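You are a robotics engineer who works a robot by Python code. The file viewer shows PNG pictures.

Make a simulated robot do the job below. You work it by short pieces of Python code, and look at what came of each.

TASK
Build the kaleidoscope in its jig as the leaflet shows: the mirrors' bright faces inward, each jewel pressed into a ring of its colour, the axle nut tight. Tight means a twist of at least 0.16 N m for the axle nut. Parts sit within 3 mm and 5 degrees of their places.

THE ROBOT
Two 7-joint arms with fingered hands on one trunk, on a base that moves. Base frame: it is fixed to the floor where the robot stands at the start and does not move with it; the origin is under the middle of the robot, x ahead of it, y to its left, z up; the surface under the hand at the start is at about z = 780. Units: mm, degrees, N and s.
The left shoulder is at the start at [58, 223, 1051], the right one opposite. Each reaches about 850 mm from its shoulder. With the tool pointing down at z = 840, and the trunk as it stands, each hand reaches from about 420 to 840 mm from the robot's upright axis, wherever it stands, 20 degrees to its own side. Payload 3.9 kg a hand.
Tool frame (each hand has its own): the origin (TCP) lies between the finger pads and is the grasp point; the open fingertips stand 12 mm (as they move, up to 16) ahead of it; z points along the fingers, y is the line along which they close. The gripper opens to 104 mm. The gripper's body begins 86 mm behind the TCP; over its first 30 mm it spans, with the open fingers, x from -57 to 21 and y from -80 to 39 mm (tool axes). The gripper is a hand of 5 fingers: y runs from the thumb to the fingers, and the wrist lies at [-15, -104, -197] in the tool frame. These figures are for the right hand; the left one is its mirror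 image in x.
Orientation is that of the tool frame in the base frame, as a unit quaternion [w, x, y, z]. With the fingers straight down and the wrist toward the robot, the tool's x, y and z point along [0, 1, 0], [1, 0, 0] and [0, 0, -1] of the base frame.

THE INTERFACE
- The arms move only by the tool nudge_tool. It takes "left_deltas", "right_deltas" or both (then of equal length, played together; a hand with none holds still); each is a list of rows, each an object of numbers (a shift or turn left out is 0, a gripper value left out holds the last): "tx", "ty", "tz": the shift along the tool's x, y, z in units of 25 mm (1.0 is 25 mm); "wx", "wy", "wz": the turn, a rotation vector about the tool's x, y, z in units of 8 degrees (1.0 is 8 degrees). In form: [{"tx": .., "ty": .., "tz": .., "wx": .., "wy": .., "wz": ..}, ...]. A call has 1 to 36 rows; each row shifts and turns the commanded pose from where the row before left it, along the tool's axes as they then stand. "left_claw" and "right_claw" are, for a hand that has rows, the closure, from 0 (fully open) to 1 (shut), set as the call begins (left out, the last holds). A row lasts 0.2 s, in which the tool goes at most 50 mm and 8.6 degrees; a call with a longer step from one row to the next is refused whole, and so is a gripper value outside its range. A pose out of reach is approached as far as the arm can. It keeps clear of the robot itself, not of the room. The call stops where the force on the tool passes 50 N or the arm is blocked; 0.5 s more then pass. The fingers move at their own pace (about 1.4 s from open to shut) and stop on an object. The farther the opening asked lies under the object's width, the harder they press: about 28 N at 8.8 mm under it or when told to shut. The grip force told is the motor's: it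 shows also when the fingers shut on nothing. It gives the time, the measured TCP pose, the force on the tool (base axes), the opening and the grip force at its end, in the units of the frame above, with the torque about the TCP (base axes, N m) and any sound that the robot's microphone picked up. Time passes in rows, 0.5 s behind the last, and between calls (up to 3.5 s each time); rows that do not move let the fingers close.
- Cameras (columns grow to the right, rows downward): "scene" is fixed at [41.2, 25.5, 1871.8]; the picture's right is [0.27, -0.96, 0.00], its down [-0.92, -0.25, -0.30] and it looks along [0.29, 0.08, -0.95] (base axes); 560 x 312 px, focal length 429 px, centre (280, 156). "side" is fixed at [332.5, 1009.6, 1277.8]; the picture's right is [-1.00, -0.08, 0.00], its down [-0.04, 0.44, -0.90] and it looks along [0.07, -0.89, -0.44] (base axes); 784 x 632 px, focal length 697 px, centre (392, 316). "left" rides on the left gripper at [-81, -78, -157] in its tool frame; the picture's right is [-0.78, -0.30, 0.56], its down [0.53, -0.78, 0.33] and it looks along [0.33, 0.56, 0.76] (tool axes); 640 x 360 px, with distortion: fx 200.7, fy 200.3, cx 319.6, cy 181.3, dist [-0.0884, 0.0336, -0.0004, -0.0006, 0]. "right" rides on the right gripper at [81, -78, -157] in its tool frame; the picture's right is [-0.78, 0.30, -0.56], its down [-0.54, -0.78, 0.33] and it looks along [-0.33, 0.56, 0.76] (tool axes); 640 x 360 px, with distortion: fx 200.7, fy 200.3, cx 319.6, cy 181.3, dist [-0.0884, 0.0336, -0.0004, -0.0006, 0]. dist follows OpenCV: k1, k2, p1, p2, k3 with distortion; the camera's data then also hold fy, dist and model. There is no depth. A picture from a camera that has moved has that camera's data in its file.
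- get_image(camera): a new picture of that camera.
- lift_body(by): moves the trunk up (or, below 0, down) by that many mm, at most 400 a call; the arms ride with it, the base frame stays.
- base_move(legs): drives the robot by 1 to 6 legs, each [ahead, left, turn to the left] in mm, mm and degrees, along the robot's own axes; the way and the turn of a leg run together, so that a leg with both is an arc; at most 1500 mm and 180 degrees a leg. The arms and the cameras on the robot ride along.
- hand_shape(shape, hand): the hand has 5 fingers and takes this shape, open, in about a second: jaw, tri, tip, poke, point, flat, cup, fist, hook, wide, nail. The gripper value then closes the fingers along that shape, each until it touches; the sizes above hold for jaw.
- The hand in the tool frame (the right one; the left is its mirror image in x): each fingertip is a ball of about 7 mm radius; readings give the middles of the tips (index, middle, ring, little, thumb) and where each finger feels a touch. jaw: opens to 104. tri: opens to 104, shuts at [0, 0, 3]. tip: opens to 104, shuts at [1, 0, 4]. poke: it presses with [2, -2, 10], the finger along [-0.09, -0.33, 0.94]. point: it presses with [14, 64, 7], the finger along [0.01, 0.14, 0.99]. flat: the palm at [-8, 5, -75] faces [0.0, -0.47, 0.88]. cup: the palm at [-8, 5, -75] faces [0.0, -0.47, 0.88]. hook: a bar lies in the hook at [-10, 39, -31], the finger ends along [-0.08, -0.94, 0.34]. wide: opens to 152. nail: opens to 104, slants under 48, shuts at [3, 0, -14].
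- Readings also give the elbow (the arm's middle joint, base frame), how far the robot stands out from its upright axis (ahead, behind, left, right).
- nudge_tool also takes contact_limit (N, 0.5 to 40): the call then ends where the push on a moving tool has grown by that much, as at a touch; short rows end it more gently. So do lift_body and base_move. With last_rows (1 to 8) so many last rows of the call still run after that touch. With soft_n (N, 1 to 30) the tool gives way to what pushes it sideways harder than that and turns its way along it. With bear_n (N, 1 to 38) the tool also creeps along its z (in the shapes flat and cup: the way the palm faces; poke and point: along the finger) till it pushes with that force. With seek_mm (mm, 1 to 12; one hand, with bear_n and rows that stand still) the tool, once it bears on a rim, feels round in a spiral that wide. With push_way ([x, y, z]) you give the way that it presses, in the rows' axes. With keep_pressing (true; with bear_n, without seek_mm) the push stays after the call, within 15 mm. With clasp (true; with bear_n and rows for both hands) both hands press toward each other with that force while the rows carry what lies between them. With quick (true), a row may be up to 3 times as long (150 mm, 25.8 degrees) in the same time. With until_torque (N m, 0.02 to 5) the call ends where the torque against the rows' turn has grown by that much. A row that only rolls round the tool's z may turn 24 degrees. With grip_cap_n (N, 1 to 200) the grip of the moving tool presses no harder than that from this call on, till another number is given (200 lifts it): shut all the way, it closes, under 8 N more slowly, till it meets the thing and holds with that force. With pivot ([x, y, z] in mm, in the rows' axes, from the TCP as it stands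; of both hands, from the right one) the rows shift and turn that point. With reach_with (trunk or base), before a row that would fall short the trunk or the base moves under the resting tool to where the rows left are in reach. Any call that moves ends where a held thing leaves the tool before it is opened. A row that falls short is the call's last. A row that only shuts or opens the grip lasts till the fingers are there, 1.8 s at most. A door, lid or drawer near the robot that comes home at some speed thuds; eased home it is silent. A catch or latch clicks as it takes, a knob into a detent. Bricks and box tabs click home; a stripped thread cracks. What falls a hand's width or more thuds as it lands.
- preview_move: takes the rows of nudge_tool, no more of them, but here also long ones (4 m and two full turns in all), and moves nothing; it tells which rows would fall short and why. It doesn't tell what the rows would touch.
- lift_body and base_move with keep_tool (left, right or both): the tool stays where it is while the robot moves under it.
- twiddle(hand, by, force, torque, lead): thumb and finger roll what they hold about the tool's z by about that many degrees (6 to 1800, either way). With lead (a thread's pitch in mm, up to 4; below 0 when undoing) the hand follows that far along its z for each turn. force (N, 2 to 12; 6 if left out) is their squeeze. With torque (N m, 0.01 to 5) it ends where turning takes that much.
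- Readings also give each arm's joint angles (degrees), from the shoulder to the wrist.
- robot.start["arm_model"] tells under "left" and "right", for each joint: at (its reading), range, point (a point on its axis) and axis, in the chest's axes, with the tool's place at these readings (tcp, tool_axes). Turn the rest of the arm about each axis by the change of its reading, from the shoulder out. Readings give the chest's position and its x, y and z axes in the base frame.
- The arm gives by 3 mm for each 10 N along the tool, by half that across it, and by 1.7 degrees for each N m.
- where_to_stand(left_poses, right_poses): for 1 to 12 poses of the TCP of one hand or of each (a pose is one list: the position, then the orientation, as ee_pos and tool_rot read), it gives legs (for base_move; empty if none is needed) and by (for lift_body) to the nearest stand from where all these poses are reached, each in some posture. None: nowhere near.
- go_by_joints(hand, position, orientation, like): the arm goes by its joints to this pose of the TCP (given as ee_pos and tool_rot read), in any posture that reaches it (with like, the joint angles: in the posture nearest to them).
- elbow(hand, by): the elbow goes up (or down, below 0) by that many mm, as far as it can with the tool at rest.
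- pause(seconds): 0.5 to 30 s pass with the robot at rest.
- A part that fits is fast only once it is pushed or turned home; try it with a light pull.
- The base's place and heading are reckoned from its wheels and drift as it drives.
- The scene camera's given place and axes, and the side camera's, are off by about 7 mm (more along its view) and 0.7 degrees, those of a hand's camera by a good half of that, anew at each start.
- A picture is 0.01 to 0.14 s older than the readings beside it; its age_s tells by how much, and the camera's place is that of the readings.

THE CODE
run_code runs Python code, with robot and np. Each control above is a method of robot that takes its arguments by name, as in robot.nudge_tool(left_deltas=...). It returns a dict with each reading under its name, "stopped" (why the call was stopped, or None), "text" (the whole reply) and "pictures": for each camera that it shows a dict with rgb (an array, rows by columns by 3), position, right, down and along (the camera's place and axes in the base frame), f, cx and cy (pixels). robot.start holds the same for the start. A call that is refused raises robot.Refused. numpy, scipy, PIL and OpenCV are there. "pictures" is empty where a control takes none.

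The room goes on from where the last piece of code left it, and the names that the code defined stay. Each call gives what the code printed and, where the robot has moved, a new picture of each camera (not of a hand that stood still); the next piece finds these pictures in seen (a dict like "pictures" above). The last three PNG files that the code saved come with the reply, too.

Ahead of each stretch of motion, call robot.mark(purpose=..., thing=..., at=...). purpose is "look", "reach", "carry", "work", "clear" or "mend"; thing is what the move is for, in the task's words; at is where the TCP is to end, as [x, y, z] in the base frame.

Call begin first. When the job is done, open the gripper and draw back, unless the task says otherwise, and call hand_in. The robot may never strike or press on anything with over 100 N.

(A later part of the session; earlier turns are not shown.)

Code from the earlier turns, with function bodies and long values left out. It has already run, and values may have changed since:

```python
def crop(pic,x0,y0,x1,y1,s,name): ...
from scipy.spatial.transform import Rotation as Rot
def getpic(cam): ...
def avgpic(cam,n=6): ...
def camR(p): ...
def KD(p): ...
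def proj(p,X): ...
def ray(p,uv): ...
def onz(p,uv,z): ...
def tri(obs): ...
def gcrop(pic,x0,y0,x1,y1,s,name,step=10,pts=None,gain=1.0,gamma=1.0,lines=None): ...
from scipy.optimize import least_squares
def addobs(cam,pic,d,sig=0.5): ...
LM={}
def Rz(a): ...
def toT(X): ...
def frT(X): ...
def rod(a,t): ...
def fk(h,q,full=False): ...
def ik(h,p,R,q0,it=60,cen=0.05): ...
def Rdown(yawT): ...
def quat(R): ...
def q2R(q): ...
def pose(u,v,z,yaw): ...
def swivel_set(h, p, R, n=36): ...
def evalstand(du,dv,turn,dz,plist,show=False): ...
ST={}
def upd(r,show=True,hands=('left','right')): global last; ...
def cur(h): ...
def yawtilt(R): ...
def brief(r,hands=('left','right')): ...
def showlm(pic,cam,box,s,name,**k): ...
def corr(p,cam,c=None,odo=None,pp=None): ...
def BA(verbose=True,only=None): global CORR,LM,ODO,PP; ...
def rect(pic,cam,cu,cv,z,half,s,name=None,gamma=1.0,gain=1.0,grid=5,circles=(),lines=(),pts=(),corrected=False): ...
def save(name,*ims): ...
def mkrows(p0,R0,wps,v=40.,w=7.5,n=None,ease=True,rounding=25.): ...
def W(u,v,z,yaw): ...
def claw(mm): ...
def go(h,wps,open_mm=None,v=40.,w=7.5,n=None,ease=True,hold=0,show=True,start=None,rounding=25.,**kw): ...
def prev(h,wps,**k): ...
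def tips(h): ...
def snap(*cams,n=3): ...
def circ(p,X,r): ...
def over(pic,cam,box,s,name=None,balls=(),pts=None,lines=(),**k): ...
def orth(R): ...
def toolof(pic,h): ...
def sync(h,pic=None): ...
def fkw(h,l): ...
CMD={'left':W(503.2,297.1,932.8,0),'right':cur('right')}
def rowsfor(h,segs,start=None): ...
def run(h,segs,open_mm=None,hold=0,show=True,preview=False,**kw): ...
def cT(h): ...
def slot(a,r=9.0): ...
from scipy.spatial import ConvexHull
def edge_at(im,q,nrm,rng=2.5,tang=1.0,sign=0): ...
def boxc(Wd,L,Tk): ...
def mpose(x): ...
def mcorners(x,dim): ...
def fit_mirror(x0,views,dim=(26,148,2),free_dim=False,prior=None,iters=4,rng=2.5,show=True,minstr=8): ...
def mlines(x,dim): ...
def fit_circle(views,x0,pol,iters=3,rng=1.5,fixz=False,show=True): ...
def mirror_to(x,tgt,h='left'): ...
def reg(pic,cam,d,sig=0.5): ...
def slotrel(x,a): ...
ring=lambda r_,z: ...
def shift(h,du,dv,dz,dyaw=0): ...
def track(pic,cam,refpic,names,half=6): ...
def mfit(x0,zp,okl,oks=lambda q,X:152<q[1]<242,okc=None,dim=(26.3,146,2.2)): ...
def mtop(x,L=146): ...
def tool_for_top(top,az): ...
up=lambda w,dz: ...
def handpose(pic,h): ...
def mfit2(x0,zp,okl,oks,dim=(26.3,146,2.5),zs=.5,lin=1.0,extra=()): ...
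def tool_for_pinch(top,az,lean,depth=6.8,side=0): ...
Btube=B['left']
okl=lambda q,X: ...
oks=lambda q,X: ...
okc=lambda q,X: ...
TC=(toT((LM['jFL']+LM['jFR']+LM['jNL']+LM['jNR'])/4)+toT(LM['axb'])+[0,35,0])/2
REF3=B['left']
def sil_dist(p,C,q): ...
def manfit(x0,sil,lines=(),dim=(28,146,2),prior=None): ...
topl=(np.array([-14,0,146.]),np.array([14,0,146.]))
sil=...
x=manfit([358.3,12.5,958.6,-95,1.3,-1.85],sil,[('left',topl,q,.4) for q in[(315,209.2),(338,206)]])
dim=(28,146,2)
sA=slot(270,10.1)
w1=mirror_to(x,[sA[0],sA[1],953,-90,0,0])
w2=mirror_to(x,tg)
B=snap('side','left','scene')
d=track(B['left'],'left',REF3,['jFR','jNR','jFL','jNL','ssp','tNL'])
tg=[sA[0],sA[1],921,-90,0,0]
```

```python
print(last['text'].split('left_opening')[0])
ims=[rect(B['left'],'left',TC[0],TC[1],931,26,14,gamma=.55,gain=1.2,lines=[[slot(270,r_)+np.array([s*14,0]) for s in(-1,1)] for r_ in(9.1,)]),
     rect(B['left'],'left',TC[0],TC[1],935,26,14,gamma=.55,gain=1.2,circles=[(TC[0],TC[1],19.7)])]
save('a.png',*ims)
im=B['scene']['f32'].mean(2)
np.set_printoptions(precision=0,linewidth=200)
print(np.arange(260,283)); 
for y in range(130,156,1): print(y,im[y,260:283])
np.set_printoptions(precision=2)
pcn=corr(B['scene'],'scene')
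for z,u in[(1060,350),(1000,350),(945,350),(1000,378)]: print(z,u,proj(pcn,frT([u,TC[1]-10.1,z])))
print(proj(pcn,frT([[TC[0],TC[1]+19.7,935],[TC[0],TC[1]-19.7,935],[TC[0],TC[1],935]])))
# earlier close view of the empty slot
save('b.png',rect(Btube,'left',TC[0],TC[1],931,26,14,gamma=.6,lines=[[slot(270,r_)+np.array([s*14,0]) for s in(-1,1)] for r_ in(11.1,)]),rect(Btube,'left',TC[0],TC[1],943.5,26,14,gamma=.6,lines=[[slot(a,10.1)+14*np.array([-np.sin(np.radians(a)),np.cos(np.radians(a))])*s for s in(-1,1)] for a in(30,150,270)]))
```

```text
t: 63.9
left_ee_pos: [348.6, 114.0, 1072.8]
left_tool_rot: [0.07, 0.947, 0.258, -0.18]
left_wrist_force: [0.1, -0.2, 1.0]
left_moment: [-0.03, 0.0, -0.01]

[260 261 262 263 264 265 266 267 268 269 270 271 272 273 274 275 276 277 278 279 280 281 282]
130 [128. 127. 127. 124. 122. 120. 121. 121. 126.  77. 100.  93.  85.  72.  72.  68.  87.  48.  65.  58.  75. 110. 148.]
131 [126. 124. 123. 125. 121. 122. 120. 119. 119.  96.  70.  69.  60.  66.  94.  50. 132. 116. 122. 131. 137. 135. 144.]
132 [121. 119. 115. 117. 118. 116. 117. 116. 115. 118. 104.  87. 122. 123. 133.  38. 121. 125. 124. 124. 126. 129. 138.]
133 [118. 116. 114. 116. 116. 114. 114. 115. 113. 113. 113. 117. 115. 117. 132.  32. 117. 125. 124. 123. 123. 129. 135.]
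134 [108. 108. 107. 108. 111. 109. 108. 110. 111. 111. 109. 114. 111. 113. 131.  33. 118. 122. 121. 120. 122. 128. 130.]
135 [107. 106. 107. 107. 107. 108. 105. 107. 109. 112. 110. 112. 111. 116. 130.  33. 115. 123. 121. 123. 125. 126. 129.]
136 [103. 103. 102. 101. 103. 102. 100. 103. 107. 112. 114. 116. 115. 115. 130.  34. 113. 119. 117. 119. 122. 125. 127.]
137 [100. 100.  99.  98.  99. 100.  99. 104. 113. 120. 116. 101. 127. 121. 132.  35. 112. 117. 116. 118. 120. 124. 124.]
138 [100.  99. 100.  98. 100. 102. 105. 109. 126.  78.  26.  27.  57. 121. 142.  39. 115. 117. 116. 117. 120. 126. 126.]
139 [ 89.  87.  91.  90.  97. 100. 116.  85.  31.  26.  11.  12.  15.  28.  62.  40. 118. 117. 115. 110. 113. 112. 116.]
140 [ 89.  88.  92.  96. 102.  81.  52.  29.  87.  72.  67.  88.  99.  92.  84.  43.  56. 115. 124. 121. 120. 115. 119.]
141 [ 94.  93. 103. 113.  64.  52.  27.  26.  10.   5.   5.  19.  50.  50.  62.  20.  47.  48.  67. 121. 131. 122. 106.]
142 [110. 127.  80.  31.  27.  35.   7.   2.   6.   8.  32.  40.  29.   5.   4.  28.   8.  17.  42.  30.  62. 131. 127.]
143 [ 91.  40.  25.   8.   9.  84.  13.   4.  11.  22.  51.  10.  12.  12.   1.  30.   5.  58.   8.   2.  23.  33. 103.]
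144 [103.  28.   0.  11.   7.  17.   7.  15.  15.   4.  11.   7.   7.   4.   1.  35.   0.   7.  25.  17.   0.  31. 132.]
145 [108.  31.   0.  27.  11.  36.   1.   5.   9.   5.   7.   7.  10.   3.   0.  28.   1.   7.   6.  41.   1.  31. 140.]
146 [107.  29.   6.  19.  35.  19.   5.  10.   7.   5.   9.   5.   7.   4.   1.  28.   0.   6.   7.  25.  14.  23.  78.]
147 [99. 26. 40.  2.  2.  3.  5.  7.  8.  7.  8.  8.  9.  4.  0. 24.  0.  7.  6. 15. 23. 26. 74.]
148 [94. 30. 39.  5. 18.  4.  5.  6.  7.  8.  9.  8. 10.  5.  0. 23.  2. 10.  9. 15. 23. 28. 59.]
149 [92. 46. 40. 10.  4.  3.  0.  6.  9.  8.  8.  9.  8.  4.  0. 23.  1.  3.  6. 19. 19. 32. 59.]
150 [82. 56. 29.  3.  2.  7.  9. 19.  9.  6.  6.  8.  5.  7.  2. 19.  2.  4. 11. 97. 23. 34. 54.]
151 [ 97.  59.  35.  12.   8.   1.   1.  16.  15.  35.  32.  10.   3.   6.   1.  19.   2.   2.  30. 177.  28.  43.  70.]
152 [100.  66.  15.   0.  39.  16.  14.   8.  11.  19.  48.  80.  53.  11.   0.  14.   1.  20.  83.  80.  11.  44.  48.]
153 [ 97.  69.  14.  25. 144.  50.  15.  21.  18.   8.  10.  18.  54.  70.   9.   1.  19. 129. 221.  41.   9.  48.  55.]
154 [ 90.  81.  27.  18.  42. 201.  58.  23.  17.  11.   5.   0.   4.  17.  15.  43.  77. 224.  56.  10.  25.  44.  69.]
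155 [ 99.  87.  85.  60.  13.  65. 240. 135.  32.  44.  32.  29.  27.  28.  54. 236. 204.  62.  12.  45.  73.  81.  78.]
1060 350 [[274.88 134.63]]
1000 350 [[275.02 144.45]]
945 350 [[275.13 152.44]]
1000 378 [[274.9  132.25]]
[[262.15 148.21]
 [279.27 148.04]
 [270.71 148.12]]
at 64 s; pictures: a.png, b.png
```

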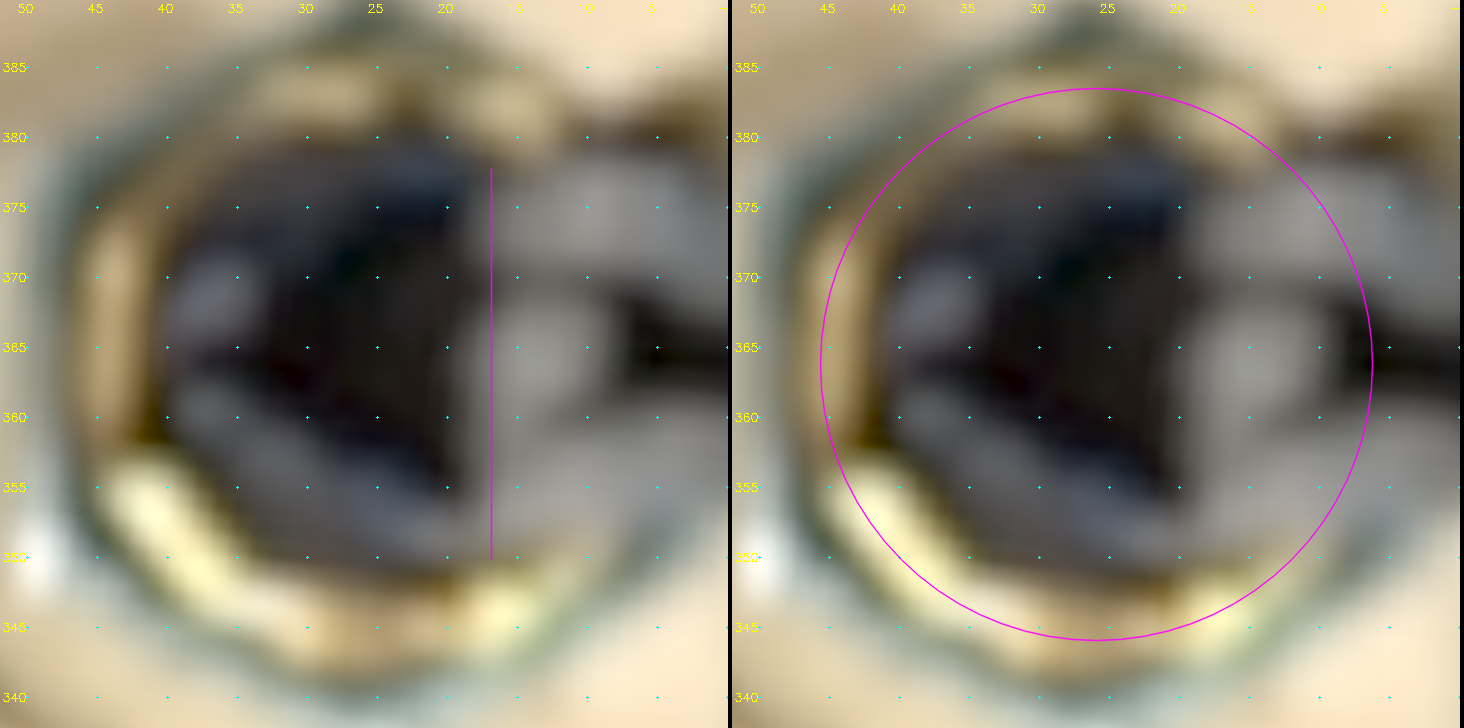

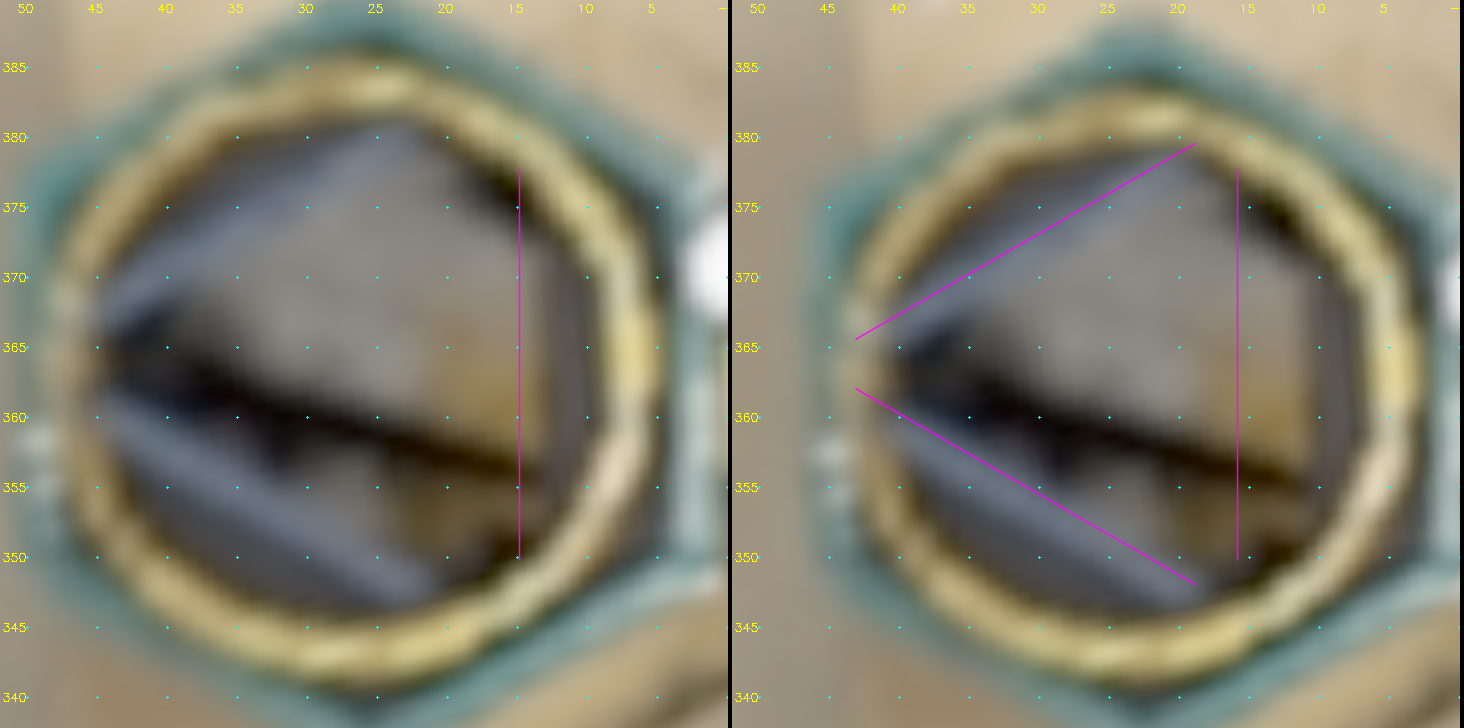

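```python
CMD['left']=(frT([366.37-1.31,17-0.62,1072.2]),CMD['left'][1])
def rowsfor(h,segs,start=None):
    p,R=start or CMD[h]; rows=[]; allp=[(p,R)]
    for wps,k in segs:
        r_,poses=mkrows(p,R,wps,**k); rows+=r_; p,R=poses[-1]; allp+=poses
    return rows,allp
def run(h,segs,open_mm=None,hold=0,show=True,preview=False,**kw):
    rows,allp=rowsfor(h,segs); end=allp[-1]; rows+=[{} for _ in range(hold)]
    if preview:
        print(len(rows),robot.preview_move(**{h+'_deltas':rows})['text'].split('\n')[0]); return
    if open_mm is not None: kw[h+'_claw']=claw(open_mm)
    r=robot.nudge_tool(**{h+'_deltas':rows},**kw); upd(r,show,(h,))
    p,R=cur(h)
    if show: print('   err T',toT(p-end[0]),'rot',np.degrees(Rot.from_matrix(end[1].T@R).as_rotvec()),'rows',len(rows))
    if 'bear_n' in kw or 'soft_n' in kw: CMD[h]=(p,R)
    elif r['stopped'] is None: CMD[h]=end
    else:
        best=None
        for a,b in zip(allp[:-1],allp[1:]):
            d=b[0]-a[0]; s=np.clip((p-a[0])@d/max(d@d,1e-9),0,1); q=a[0]+s*d; e=np.linalg.norm(q-p)+np.degrees(Rot.from_matrix(b[1].T@R).magnitude())
            if best is None or e<=best[0]: best=(e,q,b[1])
        CMD[h]=(best[1],best[2])
    return r
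robot.mark(purpose='mend',thing='mirror',at=list(frT([366,16,1062])))
run('left',[([shift('left',0,-0.3,2.5)],dict(n=1)),([shift('left',0,-1.0,2.5)],dict(n=2,ease=False)),([shift('left',0,-1.0,-10)],dict(n=10,ease=False))],hold=1,contact_limit=2)
B=snap('side','left','scene')
d=track(B['left'],'left',REF3,['jFR','jNR','jFL','jNL','ssp','tNL']); reg(B['left'],'left',d,0.3) if d else None
zb=toT(cur('left')[0])[2]-141.8
tg=[sA[0],sA[1],zb,-90,0,0]
save('a.png',over(B['left'],'left',(305,198,370,280),11,None,lines=mlines(tg,dim)+[ring(19.7,935)],gamma=.7,step=5),over(B['scene'],'scene',(260,112,290,160),18,None,lines=mlines(tg,dim)+[ring(19.7,935)],gamma=.7,step=2),over(B['side'],'side',(410,130,460,265),7,None,lines=mlines(tg,dim),gamma=.7))
```

```text
t 66.9 stopped: None
  left T [ 366.69   16.29 1061.7 ] yaw -74.5 tilt [-20.16  -7.69] F [ 0.05  0.19 -0.2 ] M [0.02, -0.01, -0.01] open 0.0 grip 9.9
     q [120.6, 44.2, -100.3, 97.8, 134.0, -57.8, -5.8] elbowT [ 289.  420. 1204.]
  > left_touch: [[-3.5, -0.5, 4.3], -, -, -, [-4.9, -1.6, 3.4]]
  > left joints allow a turn about the tool's z of: [90.0, -170.0]
   err T [ 1.63  0.91 -0.5 ] rot [ 0.08  0.14 -0.01] rows 14
reg [ 0.07 -0.41  0.08  0.09  0.05  0.07] res 0.5422500996880899
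at 67 s; pictures: scene, left, side, a.png
```

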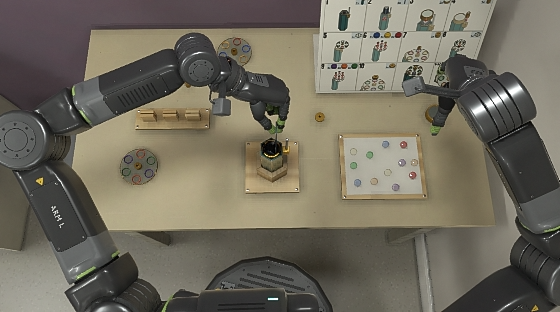

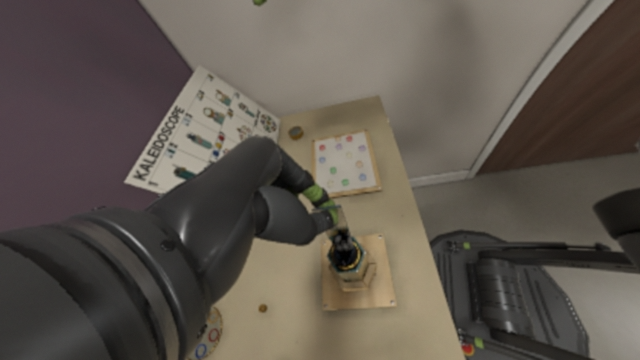

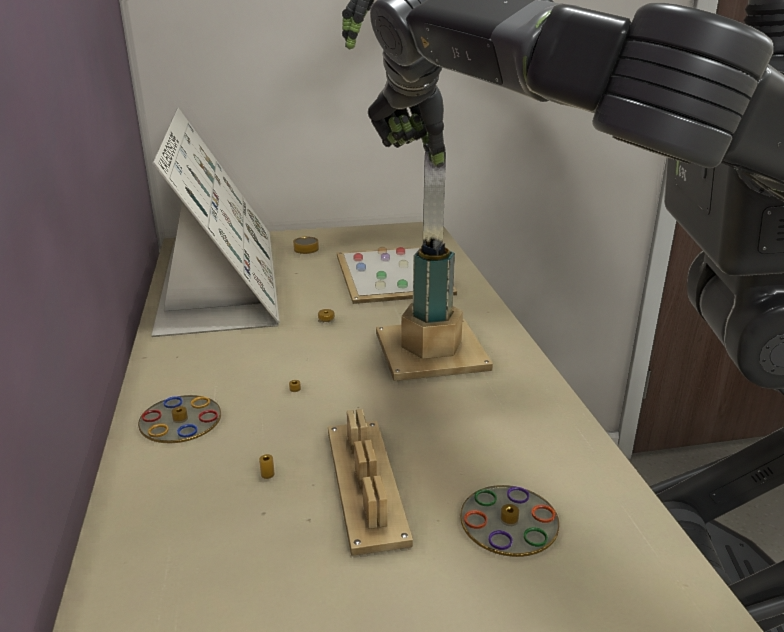

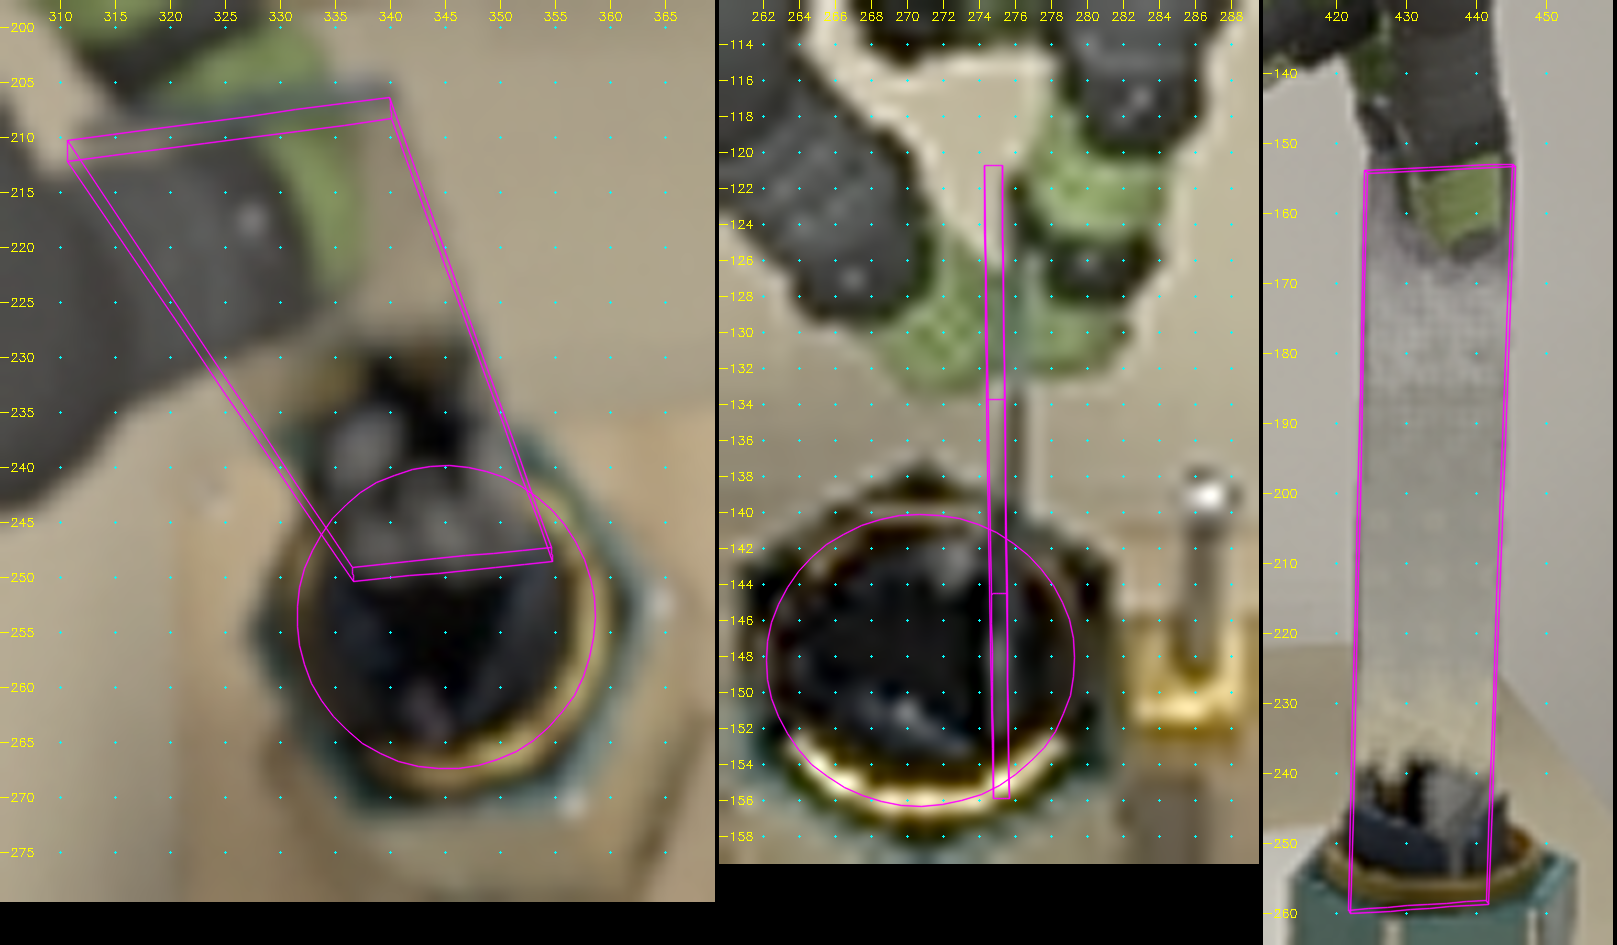

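```python
robot.mark(purpose='work',thing='mirror',at=list(frT([366,17,956])))
run('left',[([shift('left',0,1.0,-75)],dict(n=15,ease=False)),([shift('left',0,1.0,-106)],dict(n=12,ease=False))],contact_limit=3)
B=snap('side','left','scene')
save('a.png',gcrop(B['left'],290,170,380,260,8,None,gamma=.6),gcrop(B['side'],400,190,470,270,8,None,gamma=.6),gcrop(B['scene'],255,120,300,165,10,None,gamma=.6))
```

```text
t 72.7 stopped: None
  left T [366.15  17.69 955.9 ] yaw -74.6 tilt [-20.27  -7.78] F [ 0.7  -0.09  0.3 ] M [0.01, -0.01, 0.0] open 0.0 grip 9.8
     q [111.3, 46.0, -105.8, 102.8, 127.7, -46.7, -10.0] elbowT [ 299.  426. 1164.]
  > left_touch: [[-3.1, 0.4, 3.3], -, -, -, [-4.1, -0.3, 3.4]]
  > left joints allow a turn about the tool's z of: [140.0, -200.0]
   err T [ 1.09  1.31 -0.3 ] rot [ 0.02 -0.01  0.11] rows 27
at 73 s; pictures: scene, left, side, a.png
```

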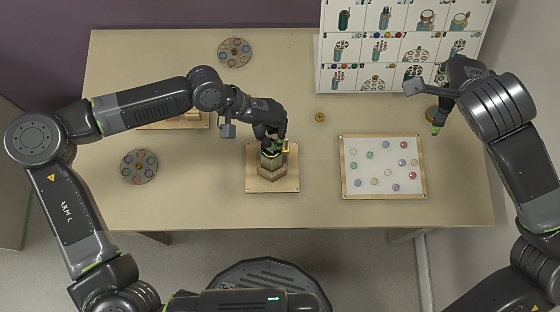

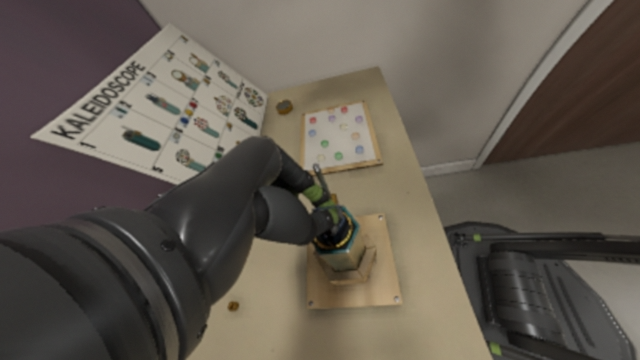

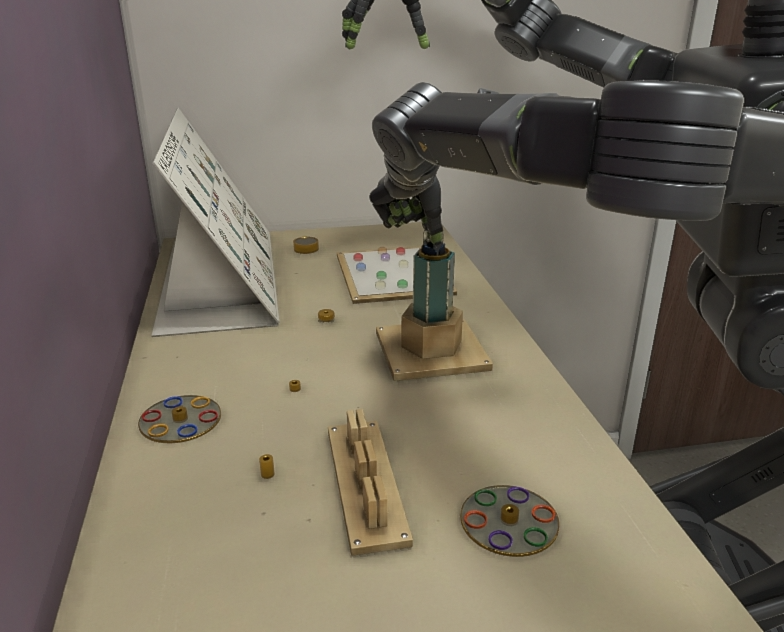

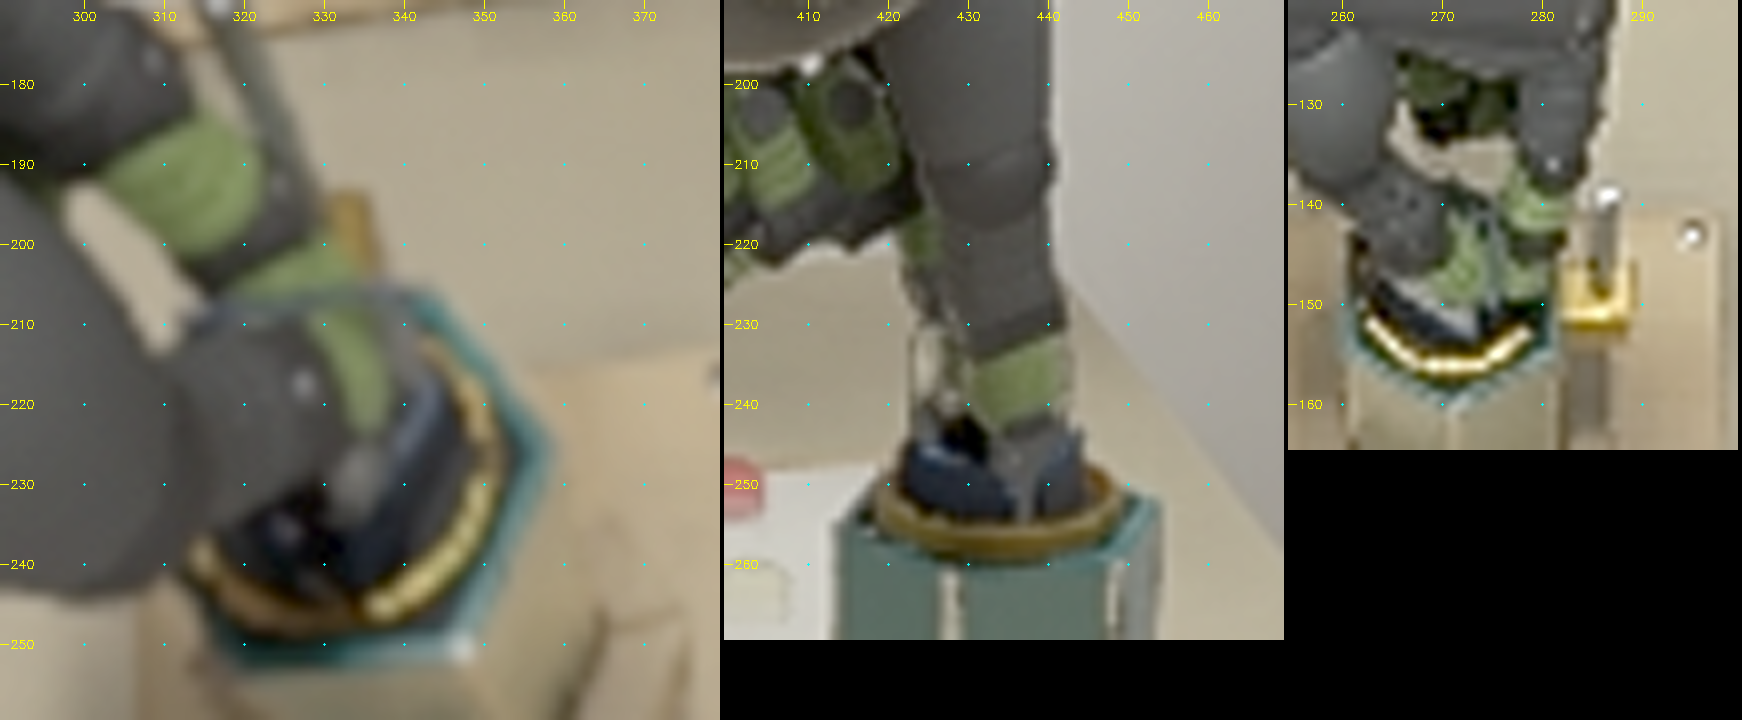

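```python
robot.mark(purpose='clear',thing='mirror',at=list(frT([400,70,1010])))
Rn=Rot.from_matrix([CMD['left'][1],Rdown(-20)]).mean([0.7,0.3]).as_matrix()
run('left',[([shift('left',0,0,1.5)],dict(n=3)),([shift('left',3,2,28),W(400,70,1010,Rn)],dict(v=24))],open_mm=7)
B=snap('side','left','scene')
d=track(B['left'],'left',REF3,['jFR','jNR','jFL','jNL','ssp','tNL']); reg(B['left'],'left',d,0.3) if d else None
save('a.png',rect(B['left'],'left',TC[0],TC[1],943.5,28,12,gamma=.6,lines=[[slot(a,10.1)+14*np.array([-np.sin(np.radians(a)),np.cos(np.radians(a))])*s for s in(-1,1)] for a in(30,150,270)]),gcrop(B['side'],410,225,460,275,12,None,gamma=.6))
```

```text
t 75.9 stopped: None
  left T [ 401.62   71.69 1010.5 ] yaw -59.2 tilt [-14.42  -7.57] F [ 0.39  1.03 -0.4 ] M [0.01, 0.0, -0.02] open 4.2 grip 0.1
     q [123.8, 52.6, -109.7, 105.8, 118.7, -51.0, 7.7] elbowT [ 263.  464. 1203.]
  > left joints allow a turn about the tool's z of: [130.0, -190.0]
   err T [1.62 1.69 0.5 ] rot [ 0.37 -0.24 -0.12] rows 9
reg [-0.17  0.   -0.2  -0.   -0.03 -0.04] res 0.2914298469818277
at 76 s; pictures: scene, left, side, a.png
```

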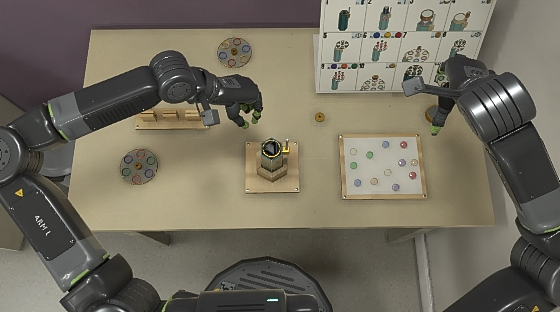

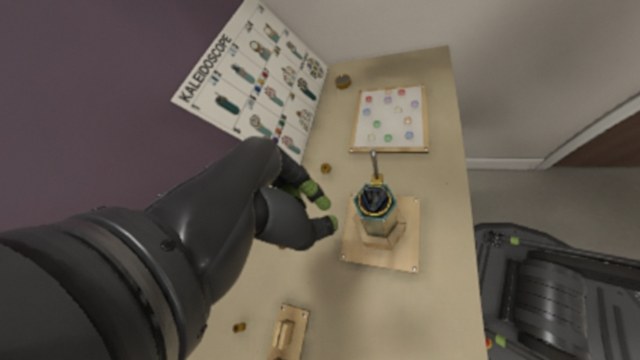

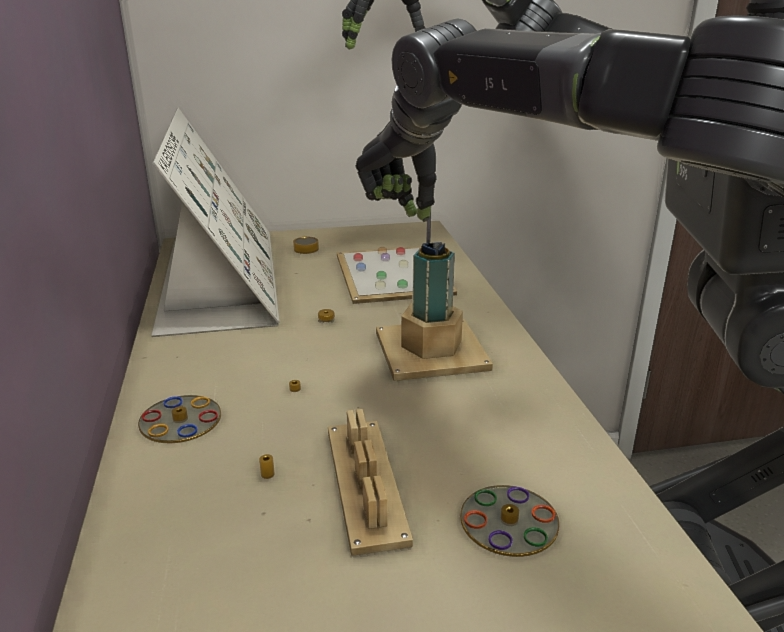

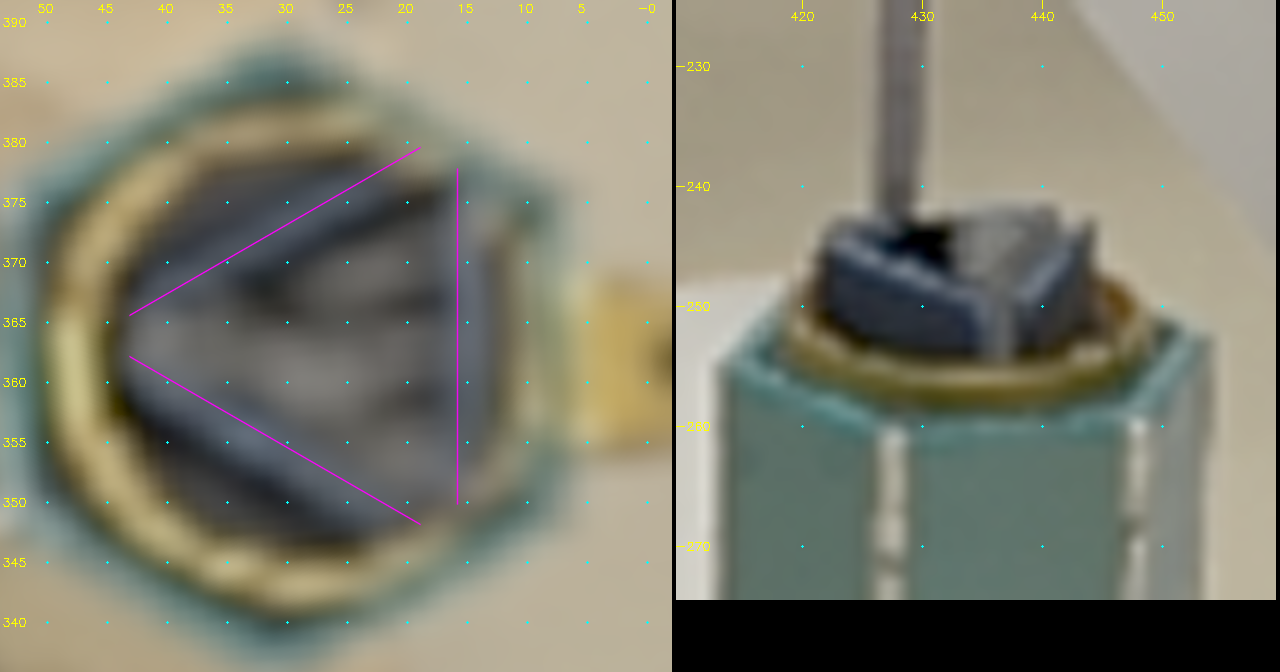

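```python
def run2(sl,sr,open_l=None,open_r=None,hold=0,preview=False,**kw):
    rl,pl_=rowsfor('left',sl); rr,pr_=rowsfor('right',sr); n=max(len(rl),len(rr))+hold
    rl+=[{} for _ in range(n-len(rl))]; rr+=[{} for _ in range(n-len(rr))]
    if preview: print(n,robot.preview_move(left_deltas=rl,right_deltas=rr)['text']); return
    if open_l is not None: kw['left_claw']=claw(open_l)
    if open_r is not None: kw['right_claw']=claw(open_r)
    r=robot.nudge_tool(left_deltas=rl,right_deltas=rr,**kw); upd(r)
    for h,e in(('left',pl_[-1]),('right',pr_[-1])):
        p,R=cur(h); print('  ',h,'err',toT(p-e[0]),np.degrees(Rot.from_matrix(e[1].T@R).as_rotvec())); CMD[h]=e if r['stopped'] is None else (p,R)
    return r
CMD['right']=cur('right')
lsp=toT(LM['lsp']); cap=toT(LM['cap']); print(lsp,cap)
def Rlean(yaw,lx=0,ly=0):
    """tool down at this yaw; lx: top of the hand leans toward tool +x; ly: toward tool +y"""
    return Rdown(yaw)@Rot.from_euler('y',-lx,degrees=True).as_matrix()@Rot.from_euler('x',ly,degrees=True).as_matrix()
Rl=Rlean(-20,12,-2); print(yawtilt(Rl))
sl=[([W(lsp[0]-15,lsp[1]-10,900,Rl),W(lsp[0],lsp[1],840,Rl)],dict(v=36,rounding=50))]
sr=[([W(cap[0]-25,cap[1]+25,930,-10),W(cap[0],cap[1],850,-10)],dict(v=40,rounding=50))]
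run2(sl,sr,preview=True)
print(robot.preview_move(right_deltas=rowsfor('right',sr+[([W(cap[0],cap[1],792,-10),W(cap[0],cap[1],900,-10),W(400,-150,1040,25),W(364,26,1030,45),W(364,26,945,45)],dict(v=50,w=8))])[0])['text'])
```

```text
[607.27 259.37 801.57] [ 508.95 -420.83  798.63]
(np.float64(-19.584014955915098), array([ -2.19, -11.87]))
12 every row is in reach
left fingertips at the last pose, as now bent (base frame): [[526.0, 412.0, 836.0], [512.0, 433.0, 885.0], [510.0, 450.0, 889.0], [510.0, 463.0, 894.0], [505.0, 414.0, 837.0]]
right fingertips at the last pose, as now bent (base frame): [[659.0, -258.0, 849.0], [662.0, -275.0, 848.0], [664.0, -292.0, 852.0], [663.0, -307.0, 871.0], [543.0, -275.0, 850.0]]
every row is in reach
right fingertips at the last pose, as now bent (base frame): [[366.0, 176.0, 943.0], [382.0, 168.0, 942.0], [396.0, 160.0, 946.0], [409.0, 151.0, 965.0], [314.0, 71.0, 944.0]]
at 76 s; pictures: scene, side
```

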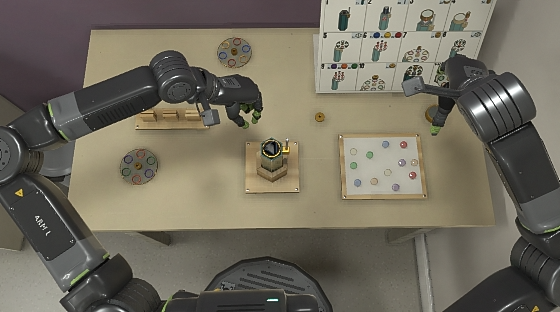

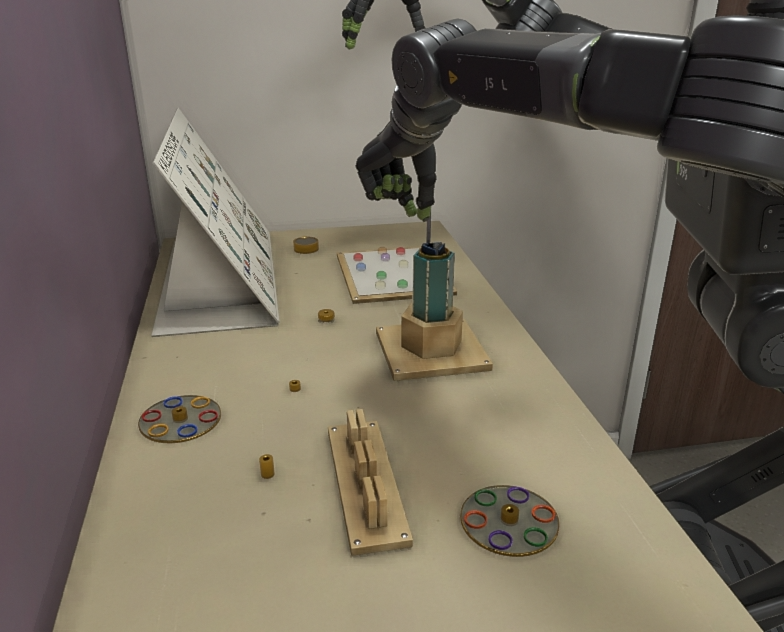

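```python
robot.mark(purpose='reach',thing='lens cap (right hand) and long spacer (left hand)',at=list(frT([cap[0],cap[1],793])))
upd(robot.hand_shape(shape='tri',hand='right'),False)
run2(sl,sr,open_l=30,open_r=68,hold=1)
print(ST['right_fingertips'],ST['left_fingertips'])
B=snap('side','left','right','scene',n=4)
TR=tips('right'); TL=tips('left')
save('a.png',over(B['right'],'right',(20,130,360,360),4.5,None,pts=list(LM.values()),balls=TR[[0,1,4]]))
save('b.png',over(B['left'],'left',(280,100,560,360),5,None,pts=list(LM.values()),balls=TL[[0,4]]))
save('c.png',over(B['side'],'side',(270,160,350,265),8,None,pts=list(LM.values()),balls=TR[[0,1,4]]),over(B['side'],'side',(220,380,320,490),8,None,pts=list(LM.values()),balls=TL[[0,4]]))
```

```text
t 80.2 stopped: None
  left T [607.96 261.16 841.2 ] yaw -19.4 tilt [ -2.32 -11.61] F [-0.84 -0.8   0.2 ] M [-0.01, 0.0, -0.01] open 29.7 grip 0.1
     q [107.7, 57.9, -122.2, 77.7, 104.4, -29.5, 13.9] elbowT [ 267.  482. 1132.]
  right T [ 509.58 -420.15  851.4 ] yaw -10.0 tilt [ 0.06 -0.1 ] F [-0.14  0.25 -0.8 ] M [-0.04, 0.01, -0.03] open 68.3 grip 0.1
     q [81.3, 38.4, -70.2, 58.3, -114.2, 56.6, -165.4] elbowT [  98. -406. 1041.]
  > left joints allow a turn about the tool's z of: [60.0, 0.0]
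  > right joints allow a turn about the tool's z of: [80.0, 0.0]
   left err [0.69 1.79 1.2 ] [ 0.2   0.21 -0.2 ]
   right err [0.63 0.68 1.4 ] [-0.08 -0.08  0.02]
[[9.9, 42.0, 3.8], [-8.8, 41.4, 3.8], [-24.6, -6.8, -55.2], [-37.2, -7.6, -61.3], [0.5, -42.3, 3.4]] [[-0.7, 21.4, 4.0], [9.2, -4.5, -46.5], [25.2, -7.0, -55.2], [36.8, -8.6, -61.7], [0.2, -22.1, 3.3]]
at 80 s; pictures: scene, right, left, side, a.png, b.png, c.png
```

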